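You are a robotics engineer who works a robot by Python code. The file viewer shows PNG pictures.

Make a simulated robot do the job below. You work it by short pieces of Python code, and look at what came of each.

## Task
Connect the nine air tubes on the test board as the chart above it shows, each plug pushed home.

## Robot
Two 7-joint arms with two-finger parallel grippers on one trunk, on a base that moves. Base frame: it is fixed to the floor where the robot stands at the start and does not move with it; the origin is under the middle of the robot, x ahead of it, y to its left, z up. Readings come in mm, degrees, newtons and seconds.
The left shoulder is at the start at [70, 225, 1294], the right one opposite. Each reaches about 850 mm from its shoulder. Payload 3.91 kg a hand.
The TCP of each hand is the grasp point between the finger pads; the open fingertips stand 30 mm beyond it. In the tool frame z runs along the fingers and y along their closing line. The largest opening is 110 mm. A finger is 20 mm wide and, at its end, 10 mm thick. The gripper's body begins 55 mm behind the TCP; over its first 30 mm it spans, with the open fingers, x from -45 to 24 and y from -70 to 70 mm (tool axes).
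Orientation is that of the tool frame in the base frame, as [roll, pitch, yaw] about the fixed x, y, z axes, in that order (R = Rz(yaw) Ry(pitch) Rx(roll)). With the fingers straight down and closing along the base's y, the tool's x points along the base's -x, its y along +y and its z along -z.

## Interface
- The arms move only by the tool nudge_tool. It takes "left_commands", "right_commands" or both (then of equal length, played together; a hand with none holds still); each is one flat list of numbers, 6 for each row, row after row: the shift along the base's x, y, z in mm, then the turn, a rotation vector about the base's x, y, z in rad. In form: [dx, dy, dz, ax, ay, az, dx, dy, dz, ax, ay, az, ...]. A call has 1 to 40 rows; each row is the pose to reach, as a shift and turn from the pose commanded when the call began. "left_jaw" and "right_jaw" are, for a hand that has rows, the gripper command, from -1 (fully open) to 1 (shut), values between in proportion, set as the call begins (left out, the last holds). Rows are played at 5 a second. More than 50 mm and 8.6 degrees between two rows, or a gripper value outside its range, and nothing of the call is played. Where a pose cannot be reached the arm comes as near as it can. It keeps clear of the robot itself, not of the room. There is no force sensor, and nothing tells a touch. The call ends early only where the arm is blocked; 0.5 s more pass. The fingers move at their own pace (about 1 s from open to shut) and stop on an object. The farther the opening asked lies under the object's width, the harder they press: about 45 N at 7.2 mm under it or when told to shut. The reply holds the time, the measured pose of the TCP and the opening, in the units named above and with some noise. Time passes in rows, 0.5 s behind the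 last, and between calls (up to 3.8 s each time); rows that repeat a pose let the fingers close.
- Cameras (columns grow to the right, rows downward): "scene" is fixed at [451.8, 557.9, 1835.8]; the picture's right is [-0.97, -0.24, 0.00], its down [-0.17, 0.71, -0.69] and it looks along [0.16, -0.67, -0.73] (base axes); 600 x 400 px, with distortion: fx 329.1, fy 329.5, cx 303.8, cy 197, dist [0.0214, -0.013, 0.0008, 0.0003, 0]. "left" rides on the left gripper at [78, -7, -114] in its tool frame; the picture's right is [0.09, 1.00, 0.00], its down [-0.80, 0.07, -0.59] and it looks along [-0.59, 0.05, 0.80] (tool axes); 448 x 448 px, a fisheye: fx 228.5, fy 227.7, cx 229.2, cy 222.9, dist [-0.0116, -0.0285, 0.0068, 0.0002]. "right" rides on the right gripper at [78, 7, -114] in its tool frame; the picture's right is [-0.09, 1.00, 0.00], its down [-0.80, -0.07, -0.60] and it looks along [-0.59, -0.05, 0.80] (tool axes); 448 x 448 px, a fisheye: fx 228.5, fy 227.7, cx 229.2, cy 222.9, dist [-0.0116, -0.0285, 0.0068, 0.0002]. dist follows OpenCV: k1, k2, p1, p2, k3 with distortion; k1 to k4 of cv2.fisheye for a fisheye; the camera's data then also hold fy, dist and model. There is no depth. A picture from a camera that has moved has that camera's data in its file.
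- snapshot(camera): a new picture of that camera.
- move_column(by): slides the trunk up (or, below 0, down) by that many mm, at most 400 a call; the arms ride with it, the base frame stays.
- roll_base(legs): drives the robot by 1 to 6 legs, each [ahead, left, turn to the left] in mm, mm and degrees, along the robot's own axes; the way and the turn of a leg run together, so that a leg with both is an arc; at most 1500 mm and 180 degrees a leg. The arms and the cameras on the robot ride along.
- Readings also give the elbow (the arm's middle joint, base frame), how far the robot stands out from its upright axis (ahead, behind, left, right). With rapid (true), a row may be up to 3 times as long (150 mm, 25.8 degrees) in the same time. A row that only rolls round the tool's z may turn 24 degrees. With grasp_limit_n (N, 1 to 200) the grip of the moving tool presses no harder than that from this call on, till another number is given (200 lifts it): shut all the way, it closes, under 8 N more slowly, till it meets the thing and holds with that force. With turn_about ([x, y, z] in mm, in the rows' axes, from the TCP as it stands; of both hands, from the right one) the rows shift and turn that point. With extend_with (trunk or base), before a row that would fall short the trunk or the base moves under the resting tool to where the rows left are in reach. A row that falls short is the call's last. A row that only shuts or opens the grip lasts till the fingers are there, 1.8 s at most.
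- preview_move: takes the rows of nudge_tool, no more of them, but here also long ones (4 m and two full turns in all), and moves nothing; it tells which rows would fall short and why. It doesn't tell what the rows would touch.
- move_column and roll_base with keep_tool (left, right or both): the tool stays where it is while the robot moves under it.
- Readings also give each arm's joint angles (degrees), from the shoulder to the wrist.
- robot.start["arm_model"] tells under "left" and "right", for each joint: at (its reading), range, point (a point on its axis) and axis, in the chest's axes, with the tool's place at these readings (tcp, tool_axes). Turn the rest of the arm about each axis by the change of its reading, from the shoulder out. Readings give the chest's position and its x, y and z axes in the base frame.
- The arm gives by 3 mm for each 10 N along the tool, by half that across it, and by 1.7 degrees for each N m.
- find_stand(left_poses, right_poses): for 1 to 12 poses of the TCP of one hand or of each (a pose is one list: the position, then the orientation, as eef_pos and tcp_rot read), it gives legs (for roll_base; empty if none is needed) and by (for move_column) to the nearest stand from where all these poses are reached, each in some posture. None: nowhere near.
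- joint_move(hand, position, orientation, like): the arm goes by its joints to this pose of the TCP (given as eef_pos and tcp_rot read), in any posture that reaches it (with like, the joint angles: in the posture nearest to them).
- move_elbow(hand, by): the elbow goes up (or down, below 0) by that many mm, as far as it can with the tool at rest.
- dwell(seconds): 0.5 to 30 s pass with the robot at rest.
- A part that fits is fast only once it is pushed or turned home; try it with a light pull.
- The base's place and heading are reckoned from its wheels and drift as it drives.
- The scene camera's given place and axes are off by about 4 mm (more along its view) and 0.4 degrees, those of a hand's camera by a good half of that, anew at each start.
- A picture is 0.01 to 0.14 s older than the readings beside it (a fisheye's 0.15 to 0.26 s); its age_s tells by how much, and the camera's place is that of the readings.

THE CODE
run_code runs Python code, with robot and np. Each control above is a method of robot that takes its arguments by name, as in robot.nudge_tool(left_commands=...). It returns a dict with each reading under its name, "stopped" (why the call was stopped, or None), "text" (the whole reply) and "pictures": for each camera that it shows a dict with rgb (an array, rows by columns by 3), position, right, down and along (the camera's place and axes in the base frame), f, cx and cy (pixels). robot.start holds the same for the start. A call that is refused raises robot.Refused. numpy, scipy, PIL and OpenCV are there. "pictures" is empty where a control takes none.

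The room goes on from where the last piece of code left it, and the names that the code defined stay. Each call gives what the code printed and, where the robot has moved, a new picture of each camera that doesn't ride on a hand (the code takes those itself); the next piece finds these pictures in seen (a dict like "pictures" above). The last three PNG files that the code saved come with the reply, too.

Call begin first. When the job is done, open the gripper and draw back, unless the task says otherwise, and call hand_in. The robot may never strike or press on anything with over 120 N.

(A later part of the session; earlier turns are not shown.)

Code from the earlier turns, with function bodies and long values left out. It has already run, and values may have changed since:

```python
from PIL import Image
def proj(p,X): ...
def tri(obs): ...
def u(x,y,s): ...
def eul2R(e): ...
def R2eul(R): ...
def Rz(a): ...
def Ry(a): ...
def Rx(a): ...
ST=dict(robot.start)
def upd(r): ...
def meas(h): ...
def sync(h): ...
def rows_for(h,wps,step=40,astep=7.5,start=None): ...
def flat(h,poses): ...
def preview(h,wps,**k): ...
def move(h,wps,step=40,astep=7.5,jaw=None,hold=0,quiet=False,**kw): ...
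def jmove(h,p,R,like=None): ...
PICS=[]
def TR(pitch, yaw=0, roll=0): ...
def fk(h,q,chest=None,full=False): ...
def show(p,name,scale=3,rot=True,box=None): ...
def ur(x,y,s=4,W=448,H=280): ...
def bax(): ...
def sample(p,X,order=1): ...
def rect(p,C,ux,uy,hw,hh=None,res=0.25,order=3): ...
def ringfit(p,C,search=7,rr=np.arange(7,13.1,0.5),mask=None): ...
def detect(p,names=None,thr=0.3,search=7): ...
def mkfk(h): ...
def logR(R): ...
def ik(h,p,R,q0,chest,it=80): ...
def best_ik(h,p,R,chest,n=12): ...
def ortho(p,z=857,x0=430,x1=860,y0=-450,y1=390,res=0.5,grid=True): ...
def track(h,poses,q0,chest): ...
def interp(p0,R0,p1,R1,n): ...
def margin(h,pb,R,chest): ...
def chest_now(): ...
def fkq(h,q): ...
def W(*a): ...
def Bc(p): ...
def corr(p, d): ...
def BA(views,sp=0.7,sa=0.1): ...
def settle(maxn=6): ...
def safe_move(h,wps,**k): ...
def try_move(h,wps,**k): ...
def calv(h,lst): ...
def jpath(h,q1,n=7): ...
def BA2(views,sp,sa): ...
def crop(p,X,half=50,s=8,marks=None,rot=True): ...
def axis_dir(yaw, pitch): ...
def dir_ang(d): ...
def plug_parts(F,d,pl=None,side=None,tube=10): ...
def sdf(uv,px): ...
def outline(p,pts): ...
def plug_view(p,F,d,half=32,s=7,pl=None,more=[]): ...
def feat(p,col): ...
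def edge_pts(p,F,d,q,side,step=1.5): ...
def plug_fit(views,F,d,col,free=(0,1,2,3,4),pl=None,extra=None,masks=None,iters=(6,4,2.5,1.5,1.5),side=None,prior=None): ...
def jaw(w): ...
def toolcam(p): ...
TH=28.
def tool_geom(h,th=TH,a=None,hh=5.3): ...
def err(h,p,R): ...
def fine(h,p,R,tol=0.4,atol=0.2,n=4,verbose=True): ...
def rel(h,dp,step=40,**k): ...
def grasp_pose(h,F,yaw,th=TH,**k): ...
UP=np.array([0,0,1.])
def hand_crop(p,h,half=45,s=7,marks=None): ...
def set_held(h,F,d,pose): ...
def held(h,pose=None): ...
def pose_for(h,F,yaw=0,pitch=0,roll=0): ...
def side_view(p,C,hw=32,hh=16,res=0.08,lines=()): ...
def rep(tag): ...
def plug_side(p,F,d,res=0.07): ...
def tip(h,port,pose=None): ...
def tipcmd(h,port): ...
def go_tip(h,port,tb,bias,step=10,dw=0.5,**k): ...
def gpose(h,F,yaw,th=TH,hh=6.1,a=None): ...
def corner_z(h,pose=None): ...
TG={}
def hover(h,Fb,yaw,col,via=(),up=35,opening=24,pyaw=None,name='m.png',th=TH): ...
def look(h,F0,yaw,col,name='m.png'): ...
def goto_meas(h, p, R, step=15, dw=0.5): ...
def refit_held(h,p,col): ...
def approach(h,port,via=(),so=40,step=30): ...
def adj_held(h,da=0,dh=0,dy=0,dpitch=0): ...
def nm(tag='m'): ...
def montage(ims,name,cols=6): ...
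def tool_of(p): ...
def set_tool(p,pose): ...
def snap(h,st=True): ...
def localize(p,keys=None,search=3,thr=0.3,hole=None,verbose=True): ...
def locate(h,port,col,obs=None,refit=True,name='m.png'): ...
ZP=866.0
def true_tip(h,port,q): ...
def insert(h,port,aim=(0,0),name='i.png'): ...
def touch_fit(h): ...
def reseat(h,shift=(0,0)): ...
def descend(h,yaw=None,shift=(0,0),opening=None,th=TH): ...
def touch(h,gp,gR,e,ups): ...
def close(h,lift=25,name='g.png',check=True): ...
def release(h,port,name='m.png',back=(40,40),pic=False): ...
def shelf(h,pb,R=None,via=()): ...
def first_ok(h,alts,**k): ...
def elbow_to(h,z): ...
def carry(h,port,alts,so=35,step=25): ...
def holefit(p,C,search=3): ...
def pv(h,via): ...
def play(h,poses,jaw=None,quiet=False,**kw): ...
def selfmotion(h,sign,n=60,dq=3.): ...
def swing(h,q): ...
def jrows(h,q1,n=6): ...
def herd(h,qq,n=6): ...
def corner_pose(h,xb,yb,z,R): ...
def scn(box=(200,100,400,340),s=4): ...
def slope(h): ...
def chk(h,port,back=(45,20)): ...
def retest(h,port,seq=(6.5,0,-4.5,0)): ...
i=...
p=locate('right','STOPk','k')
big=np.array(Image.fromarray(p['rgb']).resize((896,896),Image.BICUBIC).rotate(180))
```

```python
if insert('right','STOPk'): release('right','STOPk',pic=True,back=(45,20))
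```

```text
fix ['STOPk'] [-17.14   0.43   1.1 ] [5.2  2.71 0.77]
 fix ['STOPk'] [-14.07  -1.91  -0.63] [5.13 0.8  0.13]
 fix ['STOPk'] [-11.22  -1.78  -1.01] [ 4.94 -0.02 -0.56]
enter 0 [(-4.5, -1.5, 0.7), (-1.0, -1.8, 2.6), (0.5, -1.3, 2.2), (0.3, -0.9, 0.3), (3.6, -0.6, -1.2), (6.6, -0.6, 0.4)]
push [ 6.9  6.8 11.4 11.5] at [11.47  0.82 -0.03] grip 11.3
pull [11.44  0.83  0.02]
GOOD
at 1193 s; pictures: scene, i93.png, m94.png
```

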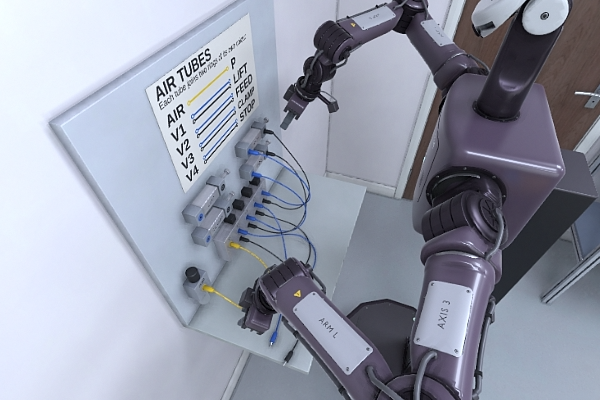

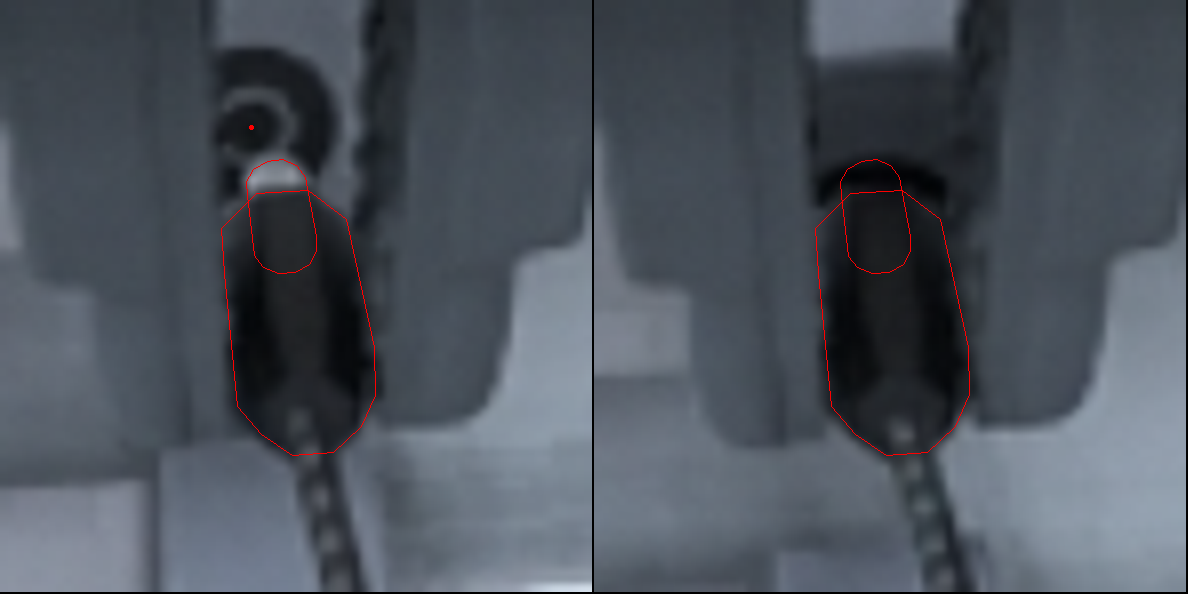

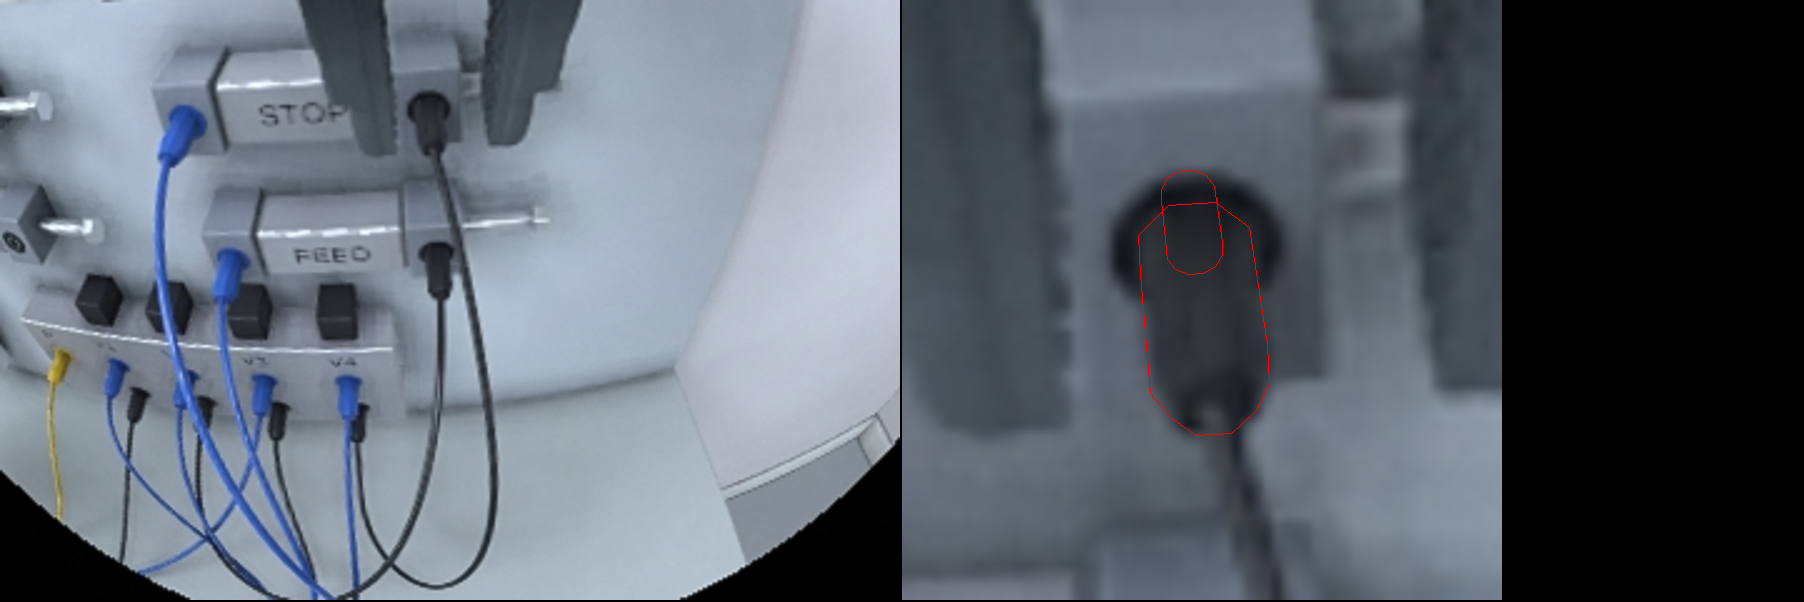

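```python
safe_move('right',[(W(700,-260,1275),TR(30,0)),(W(660,-400,1200),TR(30,0))],step=35)
p=shelf('left',(545,200,1040))
print(ST['left_joint angles'],Bc(ST['left_elbow']))
Image.fromarray(p['rgb']).resize((896,896),Image.BICUBIC).rotate(180).save(nm('v'))
```

```text
right t 1195.2 pos [ 665.07 -401.03 1199.7 ] err [ 5.07 -1.03 -0.3 ] grip 24.3 q [114.4, 86.7, -110.1, 118.6, -67.2, -12.1, 118.9]
[107.3, 55.3, -135.2, 127.8, -55.8, -17.7, 155.4] [ 432.31  436.84 1448.2 ]
at 1198 s; pictures: scene, o95.png, v96.png
```

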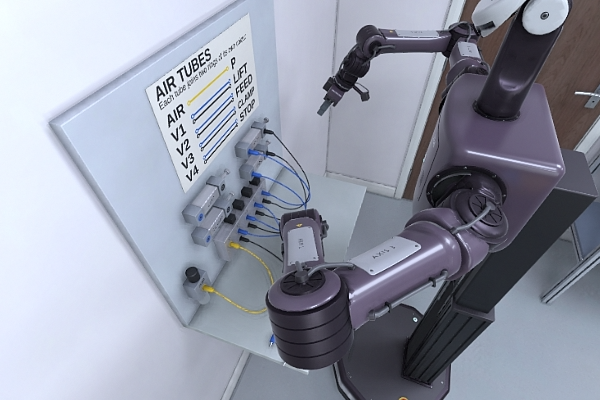

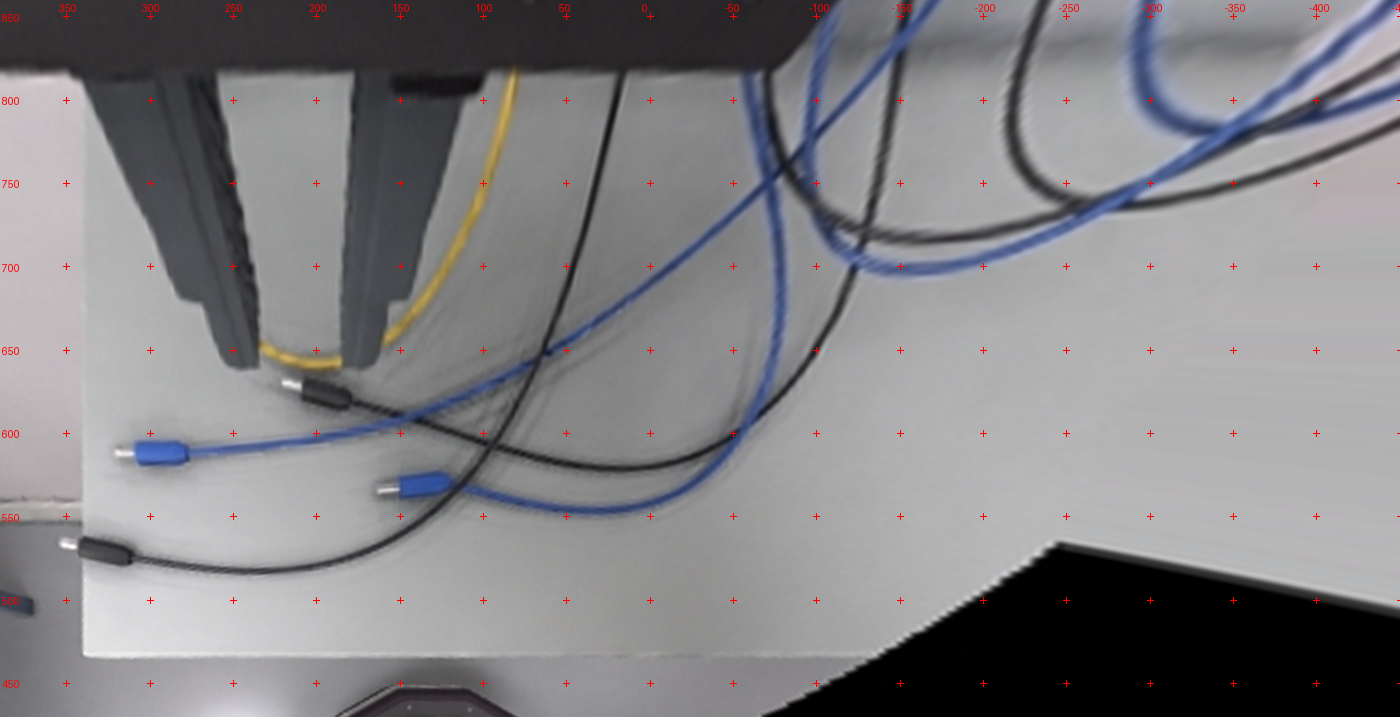

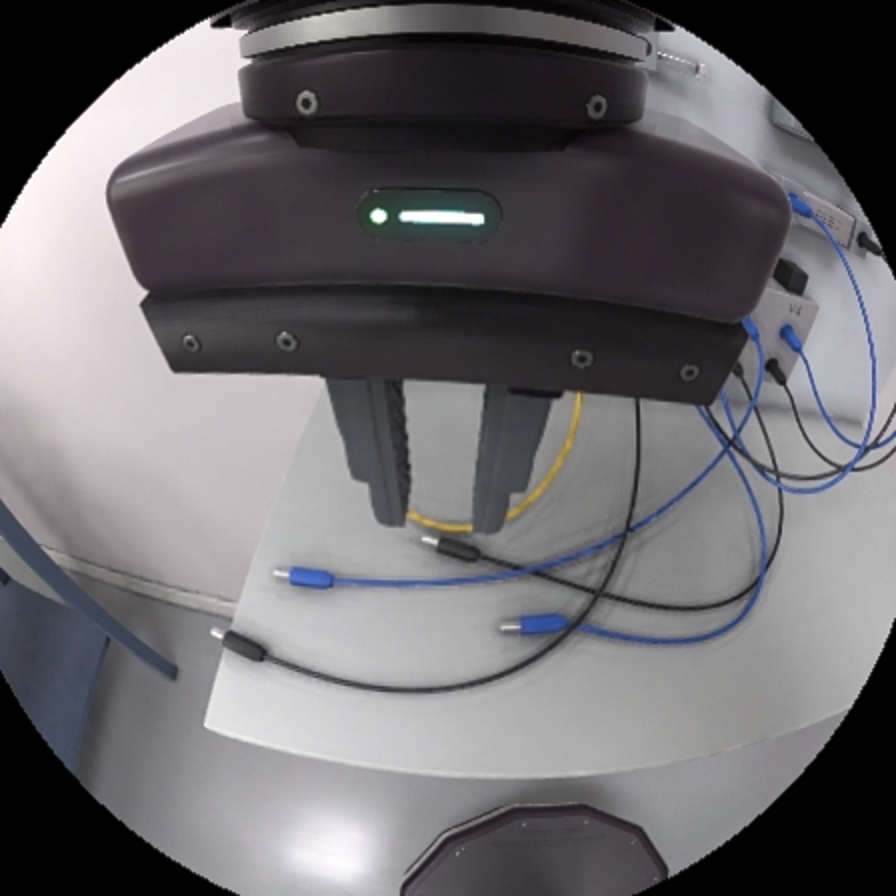

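```python
safe_move('left',[(W(640,335,1000),TR(30,0))])
elbow_to('left',1170)
if ST['left_elbow'][2]<1200:
    hover('left',(588,310),90,'b',via=[(W(610,330,970),TR(28,55))],opening=24)
    print(ST['left_joint angles'],Bc(ST['left_elbow']))
```

```text
left t 1200.3 pos [639.67 334.81 998.4 ] err [-0.33 -0.19 -1.6 ] grip 22.3 q [94.6, 79.4, -133.2, 112.7, -23.9, -25.7, 108.9]
elbow None [94.4, 79.2, -133.2, 112.6, -23.9, -25.7, 109.0] [ 325.45  494.23 1398.9 ]
at 1203 s; pictures: scene
```

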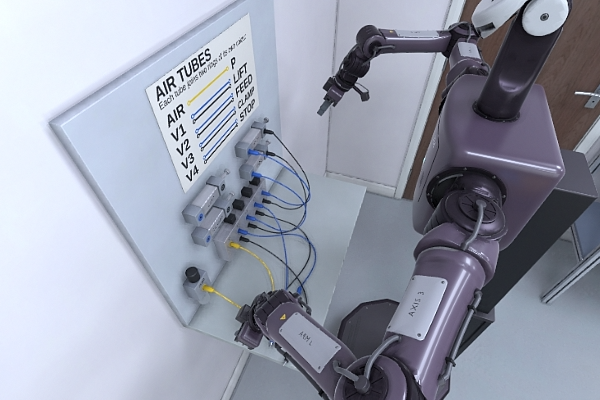

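```python
for k in range(4):
    r=upd(robot.move_elbow(hand='left',by=float(max(-70,1170-ST['left_elbow'][2])))); print([l for l in r['text'].split('\n') if 'elbow' in l and 'right' not in l],ST['left_joint angles'])
    if ST['left_elbow'][2]<1185: break
```

```text
['left_elbow: [379.2, 454.3, 1398.9]'] [94.4, 79.2, -133.2, 112.6, -23.9, -25.7, 109.0]
['left_elbow: [379.2, 454.3, 1398.9]'] [94.4, 79.2, -133.2, 112.6, -23.9, -25.7, 109.0]
['left_elbow: [379.2, 454.3, 1398.9]'] [94.4, 79.2, -133.2, 112.6, -23.9, -25.7, 109.0]
['left_elbow: [379.2, 454.3, 1398.9]'] [94.4, 79.2, -133.2, 112.6, -23.9, -25.7, 109.0]
at 1214 s; pictures: scene
```

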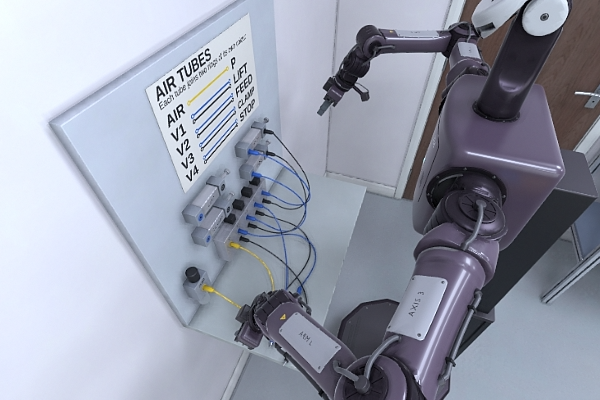

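```python
print(r['text'])
for s in (1,-1):
    o=selfmotion('left',s,n=100)
    print(s,len(o))
    for qq,m,e in o[::10]+o[-1:]: print(np.round(qq),round(m,1),np.round(e))
gp,gR=gpose('left',W(588,310,ZP),90,TH); print(preview('left',[(W(610,330,970),TR(28,55)),(gp+35*UP,gR),(gp,gR)])[:250])
```

```text
t: 1213.8
left_eef_pos: [673.7, 260.6, 998.6]
left_tcp_rot: [-179.9, 30.2, 173.5]
left_grip_width: 22.3
left_joint angles: [94.4, 79.2, -133.2, 112.6, -23.9, -25.7, 109.0]
left_elbow: [379.2, 454.3, 1398.9]
right_eef_pos: [615.8, -474.2, 1199.8]
right_tcp_rot: [-179.8, 29.8, 173.8]
right_grip_width: 24.3
right_joint angles: [116.6, 86.7, -112.1, 118.6, -67.4, -11.9, 119.0]
right_elbow: [218.7, -569.7, 1416.4]
trunk travel left (down, up): [-902.0, 38.0]
robot x, y, heading: [180.0, -38.4, -6.9]
stands out: [510.0, 265.0, 588.0, 591.0]
chest position: [181.8, -43.2, 1407.6]
chest axes: [[0.9929, -0.1192, -0.0029], [0.1192, 0.9929, 0.0001], [0.0029, -0.0004, 1.0]]
1 6
[  96.   79. -135.  113.  -24.  -26.  109.] 11.6 [ 329.  494. 1401.]
[ 106.   76. -146.  113.  -21.  -25.  112.] 0.5 [ 339.  491. 1413.]
-1 100
[  92.   80. -131.  113.  -24.  -26.  109.] 16.0 [ 325.  495. 1397.]
[  73.   82. -109.  112.  -27.  -27.  106.] 31.6 [ 313.  497. 1382.]
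[ 52.  82. -87. 112. -29. -27. 104.] 31.7 [ 305.  497. 1371.]
[ 32.  81. -65. 112. -31. -28. 102.] 31.8 [ 296.  497. 1359.]
[ 12.  79. -43. 112. -33. -29.  99.] 32.0 [ 285.  495. 1343.]
[ -5.  73. -21. 112. -38. -32.  94.] 32.4 [ 265.  488. 1312.]
[-15.  59.  -2. 111. -46. -37.  83.] 33.2 [ 234.  459. 1251.]
[-15.  40.  11. 110. -55. -46.  69.] 28.7 [ 213.  397. 1182.]
[-12.  21.  22. 109. -61. -56.  53.] 22.6 [ 215.  315. 1131.]
[ -7.   3.  33. 109. -61. -66.  34.] 22.7 [ 235.  231. 1109.]
[ -3.  -9.  39. 110. -53. -72.  14.] 14.4 [ 254.  171. 1109.]
every row is in reach
at 1214 s; pictures: scene
```

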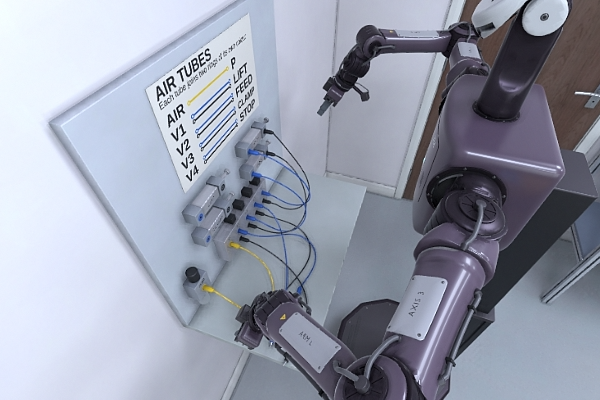

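```python
safe_move('left',[(W(640,250,1000),TR(30,0))])
elbow_to('left',1200)
if ST['left_elbow'][2]<1260:
    hover('left',(588,310),90,'b',via=[(W(610,310,975),TR(28,55))],opening=24)
    print(ST['left_joint angles'],Bc(ST['left_elbow']))
```

```text
left t 1214.9 pos [ 637.03  247.36 1000.9 ] err [-2.97 -2.64  0.9 ] grip 22.3 q [83.2, 68.5, -121.2, 116.8, -29.5, -37.0, 121.0]
elbow None [-7.5, 46.9, -10.2, 115.5, -48.7, -52.4, 83.0] [ 244.21  421.79 1200.7 ]
left t 1221.5 pos [588.57 285.02 924.9 ] err [-0.08  0.7  -0.74] grip 24.5 q [-3.4, 27.0, -18.3, 99.6, -16.2, -97.6, 126.0]
plug [586.71 306.82 866.    90.67   0.  ] 0.13
[-3.4, 27.0, -18.3, 99.6, -16.2, -97.5, 126.0] [ 256.54  330.2  1135.1 ]
at 1223 s; pictures: scene, m97.png
```

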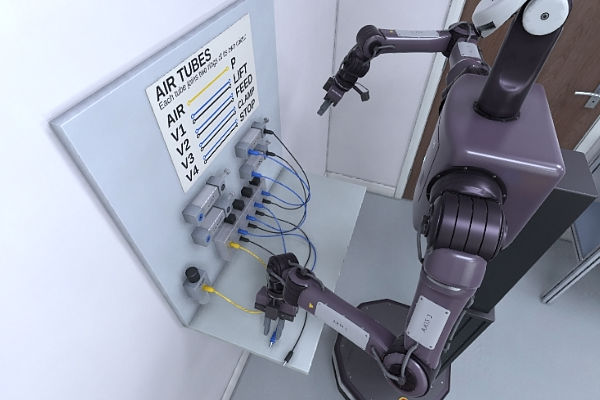

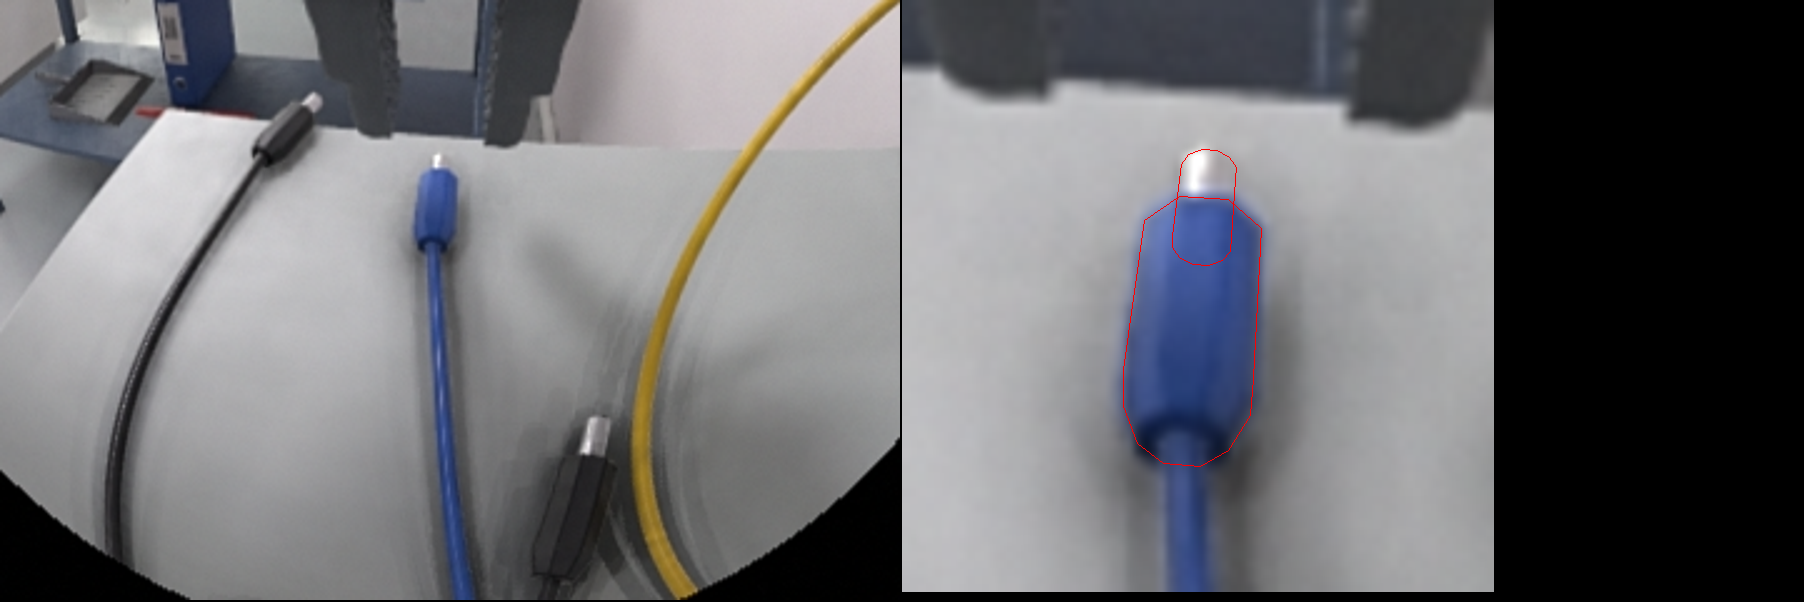

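```python
if descend('left'):
    close('left')
    first_ok('left',[pv('left',[(595,290,940,55),(610,255,985,10)])],step=18,astep=6.5)
    print(slope('left'),ST['left_joint angles'],Bc(ST['left_elbow']))
```

```text
corner z [861.38 860.99 860.91] xy err [2.07 0.11]
plug [587.88 307.75 867.03  90.33   0.  ] in tool: a 23.8 y 0.9 fit 0.2
grip 11.3 11.3
axial refit 0.6 a 24.4
left t 1237.2 pos [ 580.38  251.68 1010.  ] err [-0.68  2.45  0.07] grip 11.3 q [-17.9, 47.0, -4.4, 125.6, -52.8, -60.7, 96.9]
[27.7 30.7 34.5] [-17.9, 47.0, -4.4, 125.6, -52.8, -60.7, 96.9] [ 209.63  419.67 1205.5 ]
at 1237 s; pictures: scene, g98.png
```

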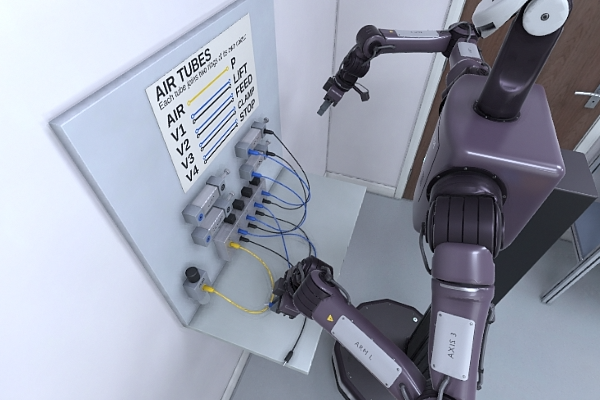

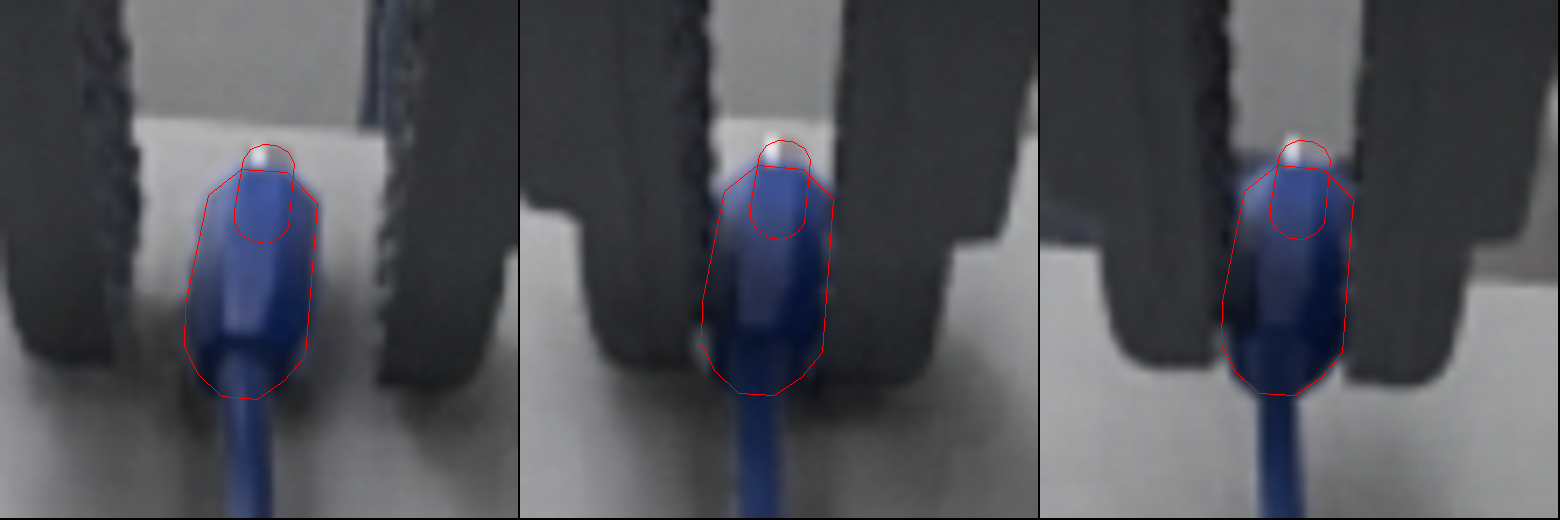

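```python
elbow_to('left',1300)
i=carry('left','CLAMPb',[[(650,225,1060,0,0),(710,200,1115,0,0)],[(650,225,1060,0,12),(710,200,1115,0,5)]],so=32,step=15)
print(i,ST['left_joint angles'],Bc(ST['left_elbow']))
p=locate('left','CLAMPb','b')
big=np.array(Image.fromarray(p['rgb']).resize((896,896),Image.BICUBIC).rotate(180))
montage([big,scn((180,160,380,400))],'s.png',2)
chk('left','CLAMPb')
```

```text
elbow None [7.2, 70.8, -38.1, 126.2, -46.6, -51.7, 119.4] [ 283.23  481.38 1299.9 ]
left t 1242.9 pos [ 739.79  196.04 1140.3 ] err [-0.63  1.26  0.17] grip 11.3 q [68.1, 52.5, -67.3, 105.0, -77.4, -32.4, 133.1]
0 [68.1, 52.5, -67.3, 105.0, -77.4, -32.4, 133.1] [ 439.12  428.35 1342.6 ]
axial refit 0.0 a 24.4
loc left ['CLAMPk', 'CLAMPb'] shift [ 0.06 -0.12  0.34] [-0.01 -0.    0.07] res 0.05
OFF [-0.05  0.1   0.13] tip [-19.56   1.36   0.24] [0.  0.1]
every row is in reach
at 1244 s; pictures: scene, m99.png, s100.png
```

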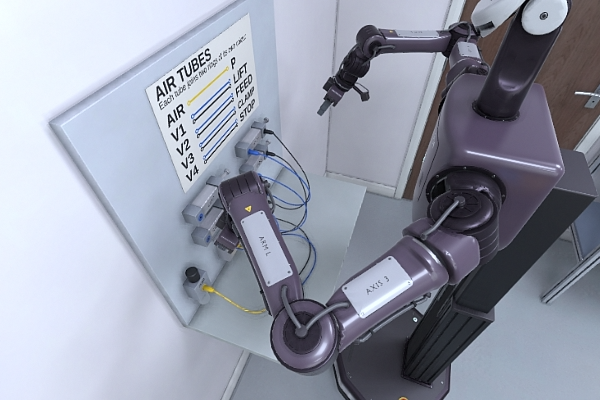

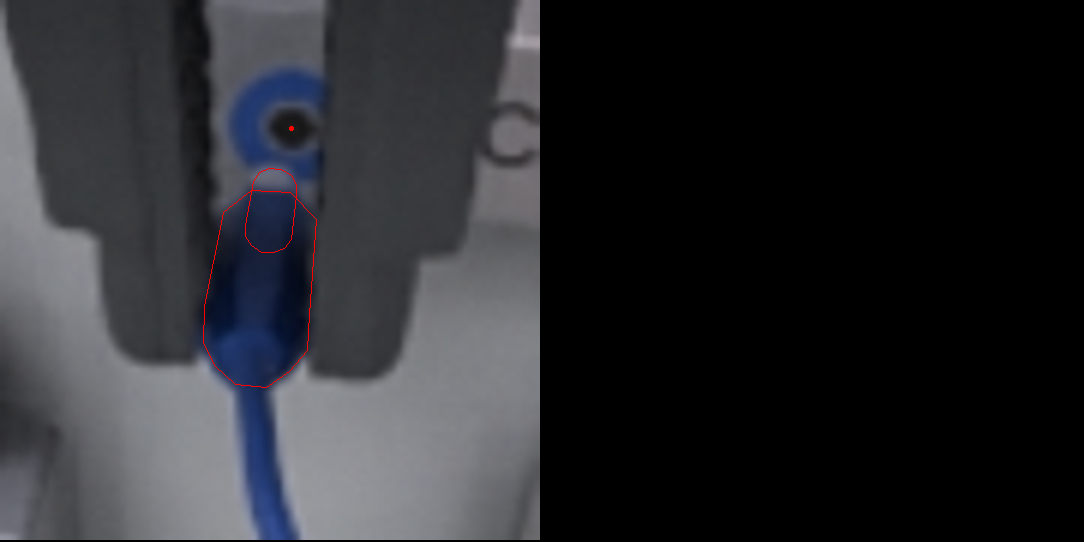

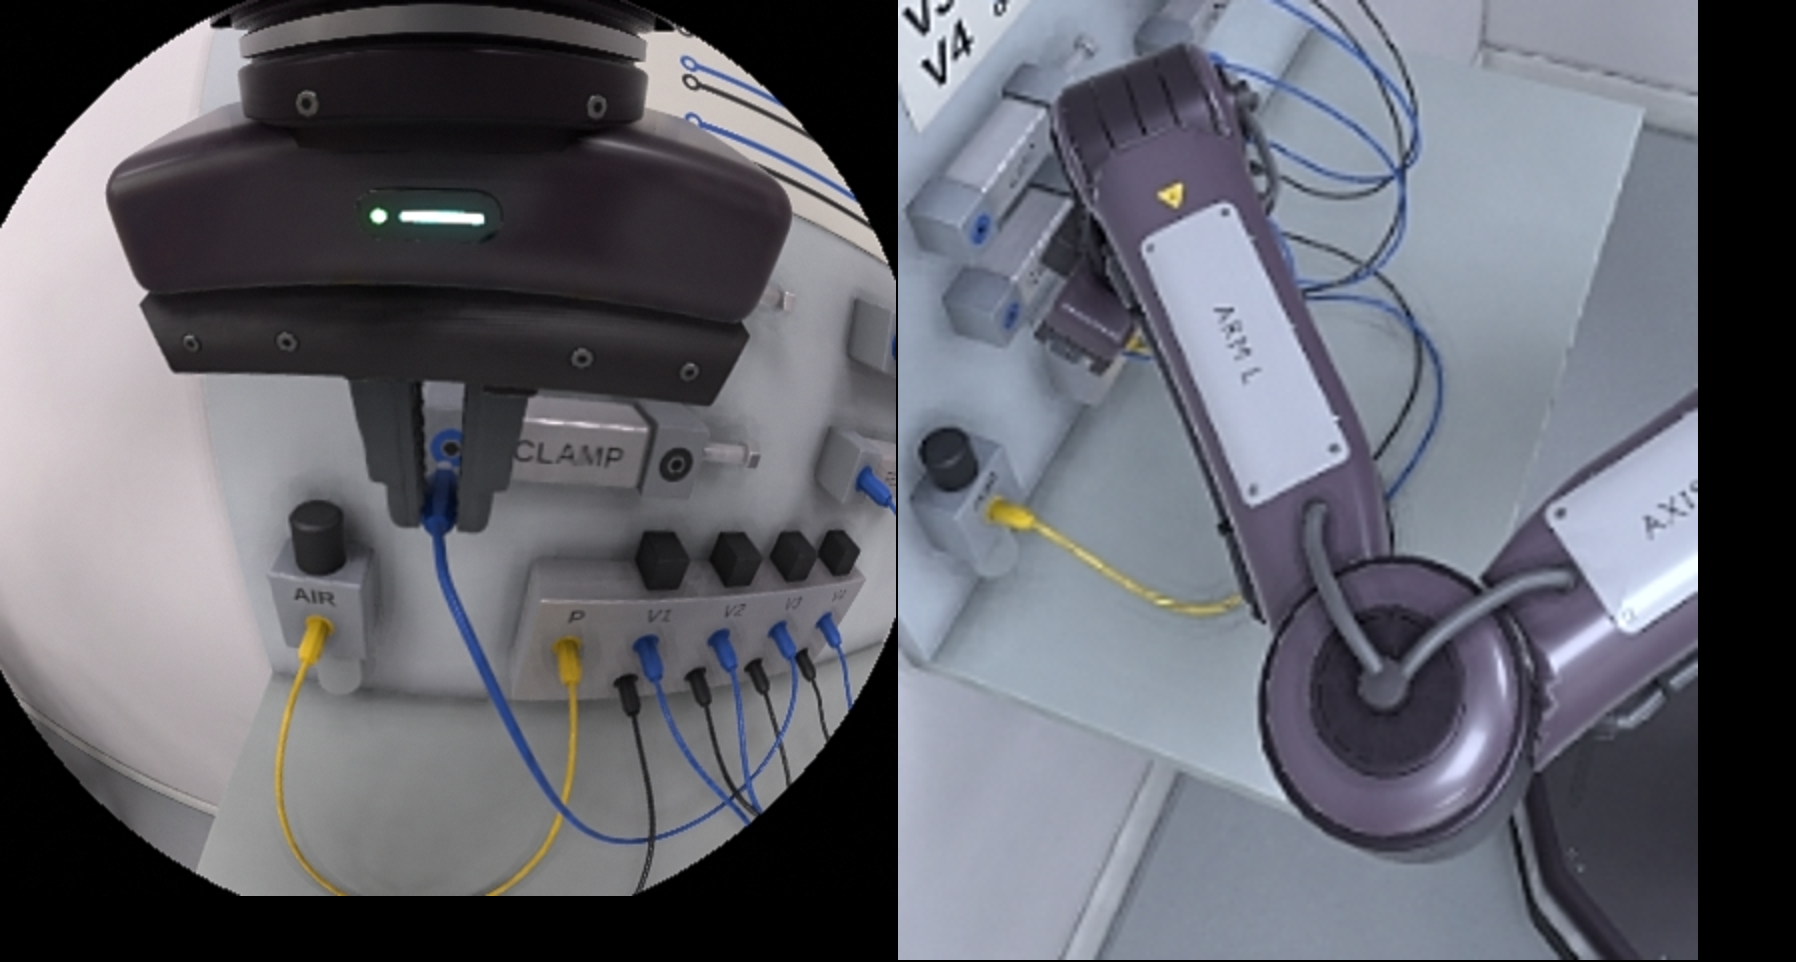

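```python
if insert('left','CLAMPb'):
    release('left','CLAMPb',pic=True,back=(45,20))
    p=shelf('left',(560,170,1050),via=[(W(640,195,1180),TR(25,0))])
```

```text
fix ['CLAMPk', 'CLAMPb'] [-17.13   0.76   0.15] [-0.64  2.02  0.26]
 fix ['CLAMPk', 'CLAMPb'] [-14.28  -0.8    0.25] [-0.92  1.22  0.51]
 fix ['CLAMPk', 'CLAMPb'] [-10.44  -0.19  -0.39] [-0.22  1.43 -0.  ]
enter 0 [(-2.9, -0.8, -0.8), (0.5, -0.9, -1.4), (2.1, -0.3, -0.1), (2.8, 0.1, 0.0), (7.0, 1.1, -0.6)]
push [ 8.2  9.1 13.8 13.8 13.9] at [13.9  -0.25 -2.34] grip 11.3
pull [13.78 -0.21 -2.17]
camera at home [13.23 -0.29 -0.9 ] ['CLAMPk']
GOOD
at 1269 s; pictures: scene, i101.png, m102.png, o103.png
```

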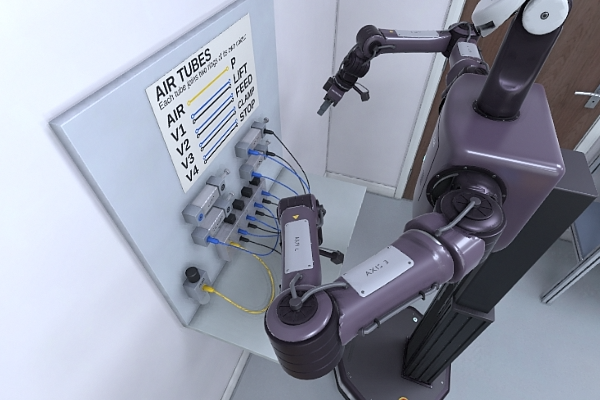

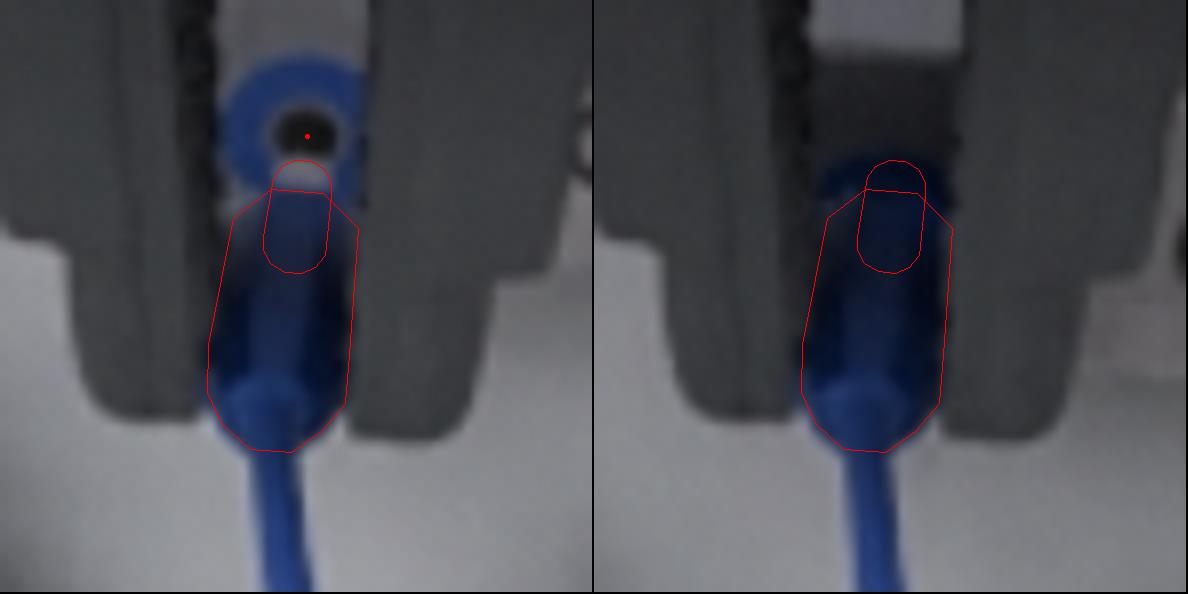

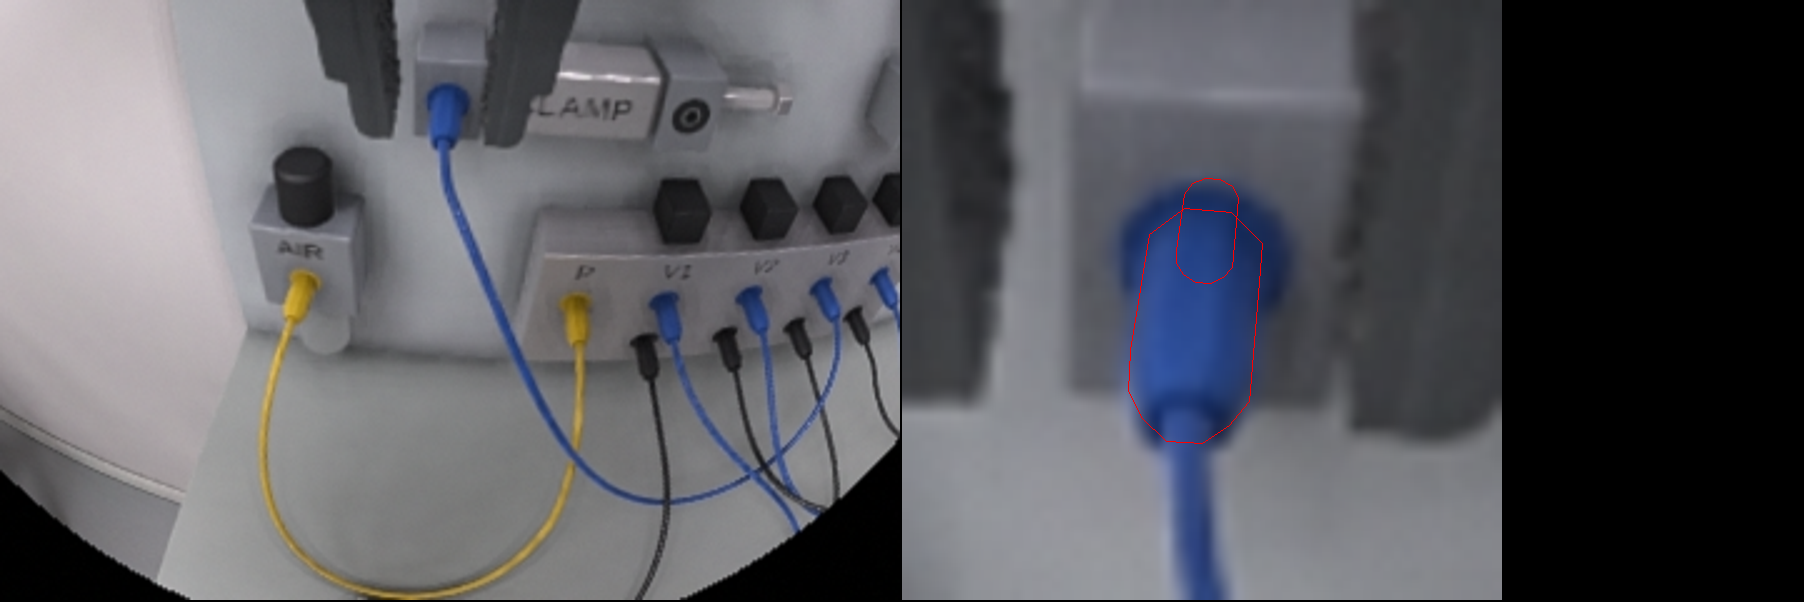

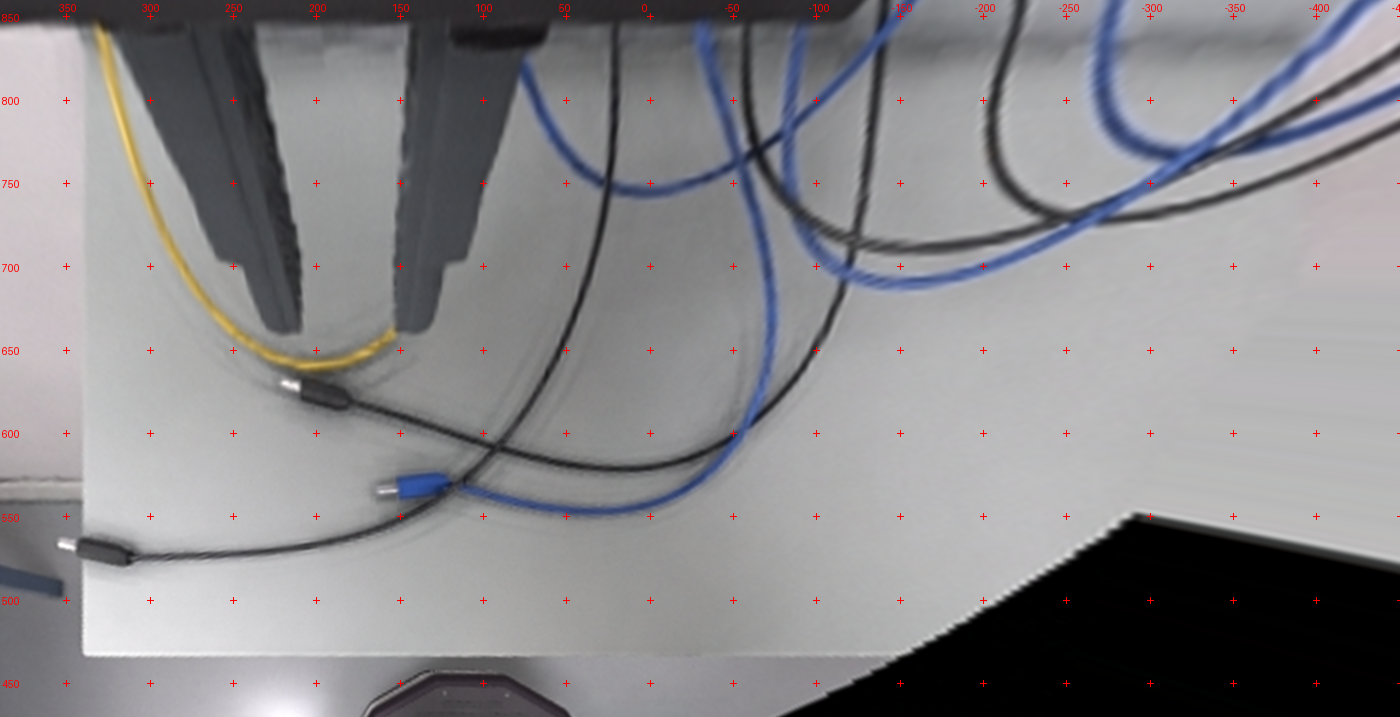

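```python
safe_move('left',[(W(600,240,1010),TR(30,0))])
elbow_to('left',1200)
if ST['left_elbow'][2]<1260:
    hover('left',(628,208),75,'k',via=[(W(600,220,985),TR(28,50))],opening=21,up=40)
    print(ST['left_joint angles'],Bc(ST['left_elbow']))
```

```text
left t 1269.9 pos [ 601.84  241.74 1010.7 ] err [1.84 1.74 0.7 ] grip 24.4 q [77.2, 74.5, -115.3, 124.4, -30.7, -41.3, 118.7]
elbow None [-16.7, 46.2, -3.9, 123.1, -49.5, -54.2, 83.5] [ 210.6   419.98 1201.4 ]
left t 1275.7 pos [622.43 183.7  930.9 ] err [0.45 0.67 0.26] grip 21.6 q [8.8, 24.2, -36.8, 95.7, -13.0, -98.7, 122.8]
plug [626.38 209.15 866.    74.     0.  ] 0.12
[8.8, 24.2, -36.8, 95.7, -13.1, -98.6, 122.7] [ 311.78  313.43 1136.3 ]
at 1277 s; pictures: scene, m104.png
```

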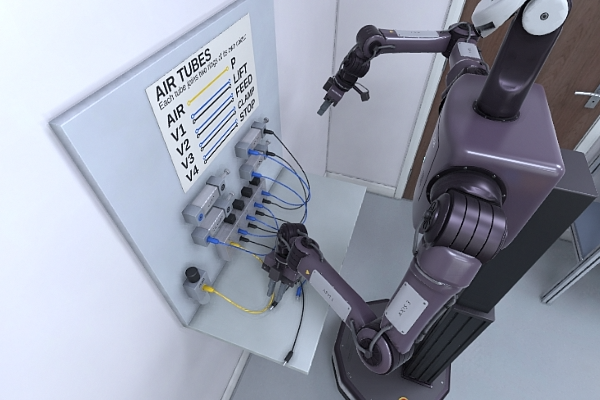

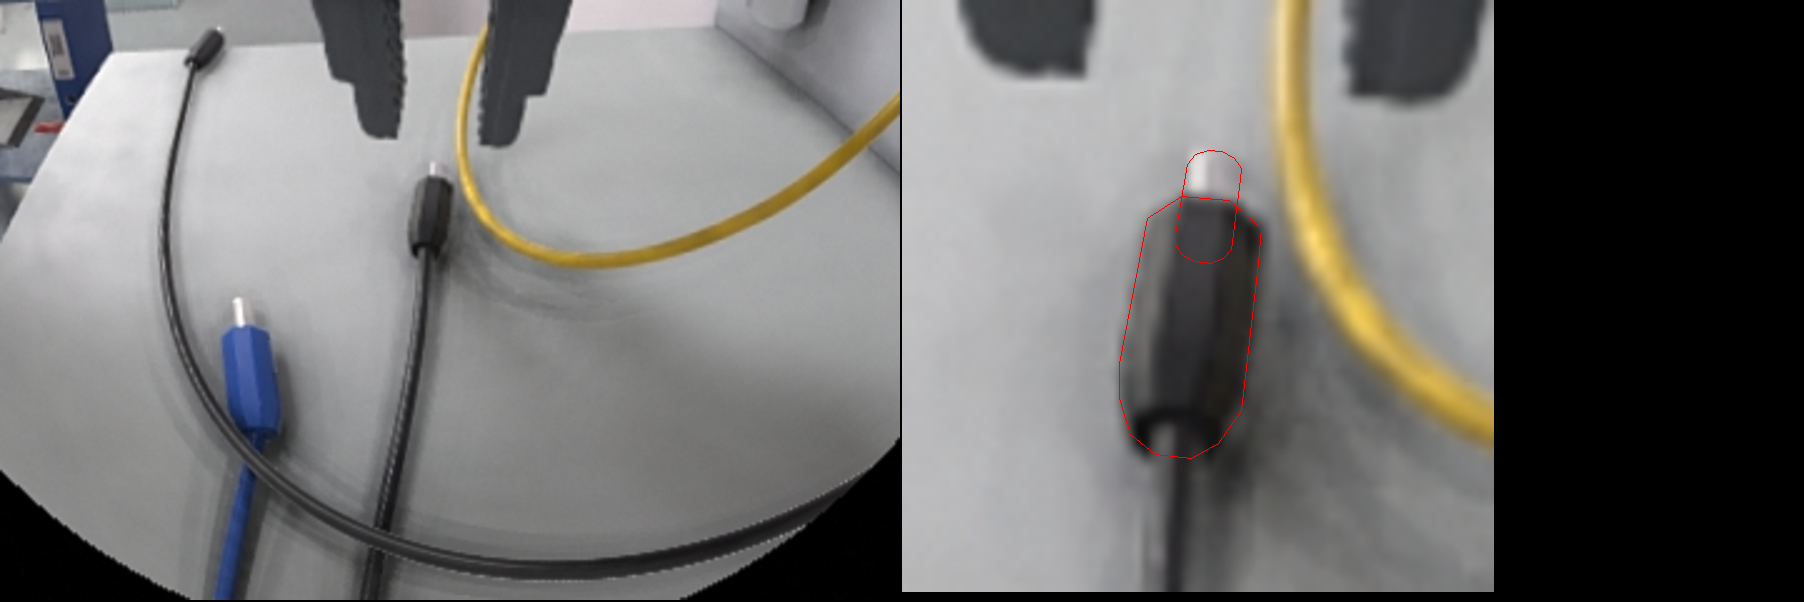

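```python
import cv2
from scipy import ndimage as ndi
def ymask(p):
    im=p['rgb'].astype(float); return np.clip((np.minimum(im[...,0],im[...,1]*1.15)-im[...,2])/90,0,1)
pa=PICS[-1]; pb=[p for p in PICS if p['h']=='left'][-2]
print(pa['h'],Bc(pa['position']),pb['h'],Bc(pb['position']))
F=TG['left']['F']; d=axis_dir(74,0); lat=np.cross(d,UP)
ma,mb=ymask(pa),ymask(pb)
def samp(m,p,X):
    uv=proj(p,X); return ndi.map_coordinates(m,[uv[...,1],uv[...,0]],order=1)
for s in (30,20,10,0,-10,-20,-30,-40):
    L,Z=np.meshgrid(np.arange(0,60,0.5),np.arange(-6,45,0.5)); X=F+s*d+L[...,None]*lat+Z[...,None]*UP
    v=samp(ma,pa,X.reshape(-1,3))*samp(mb,pb,X.reshape(-1,3)); w=(v>0.7*v.max())*v
    print(s,round(v.max(),2),'lat',round((w*L.ravel()).sum()/w.sum(),1),'z',round(866+(w*Z.ravel()).sum()/w.sum(),1),'sd z',round(np.sqrt(np.cov(Z.ravel(),aweights=w)),1))
```

```text
left [594.8   62.76 992.46] left [ 464.58  168.79 1150.35]
30 0.99 lat 7.5 z 885.0 sd z 2.8
20 0.99 lat 7.4 z 879.2 sd z 3.3
10 0.97 lat 8.4 z 875.9 sd z 3.4
0 1.0 lat 11.7 z 871.0 sd z 5.7
-10 1.0 lat 15.3 z 870.7 sd z 6.6
-20 0.99 lat 18.6 z 873.2 sd z 7.3
-30 1.0 lat 19.9 z 880.9 sd z 7.6
-40 0.99 lat 20.8 z 891.4 sd z 10.7
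at 1277 s; pictures: none, as the robot has not moved
```

```python
ok=descend('left',shift=(-2.4,0.7),opening=21.5 if False else None)
p=snap('left',False); montage([hand_crop(p,'left',50,8),plug_view(TG['left']['pic0'],TG['left']['F1'],TG['left']['d1'],50,8)],'m.png',2); print(ok)
```

```text
corner z [862.06 862.46 861.88 861.88] xy err [ 0.04 -0.16]
plug [627.01 208.77 867.13  74.4    0.  ] in tool: a 22.7 y -2.5 fit 0.12
True
at 1286 s; pictures: scene, m105.png
```

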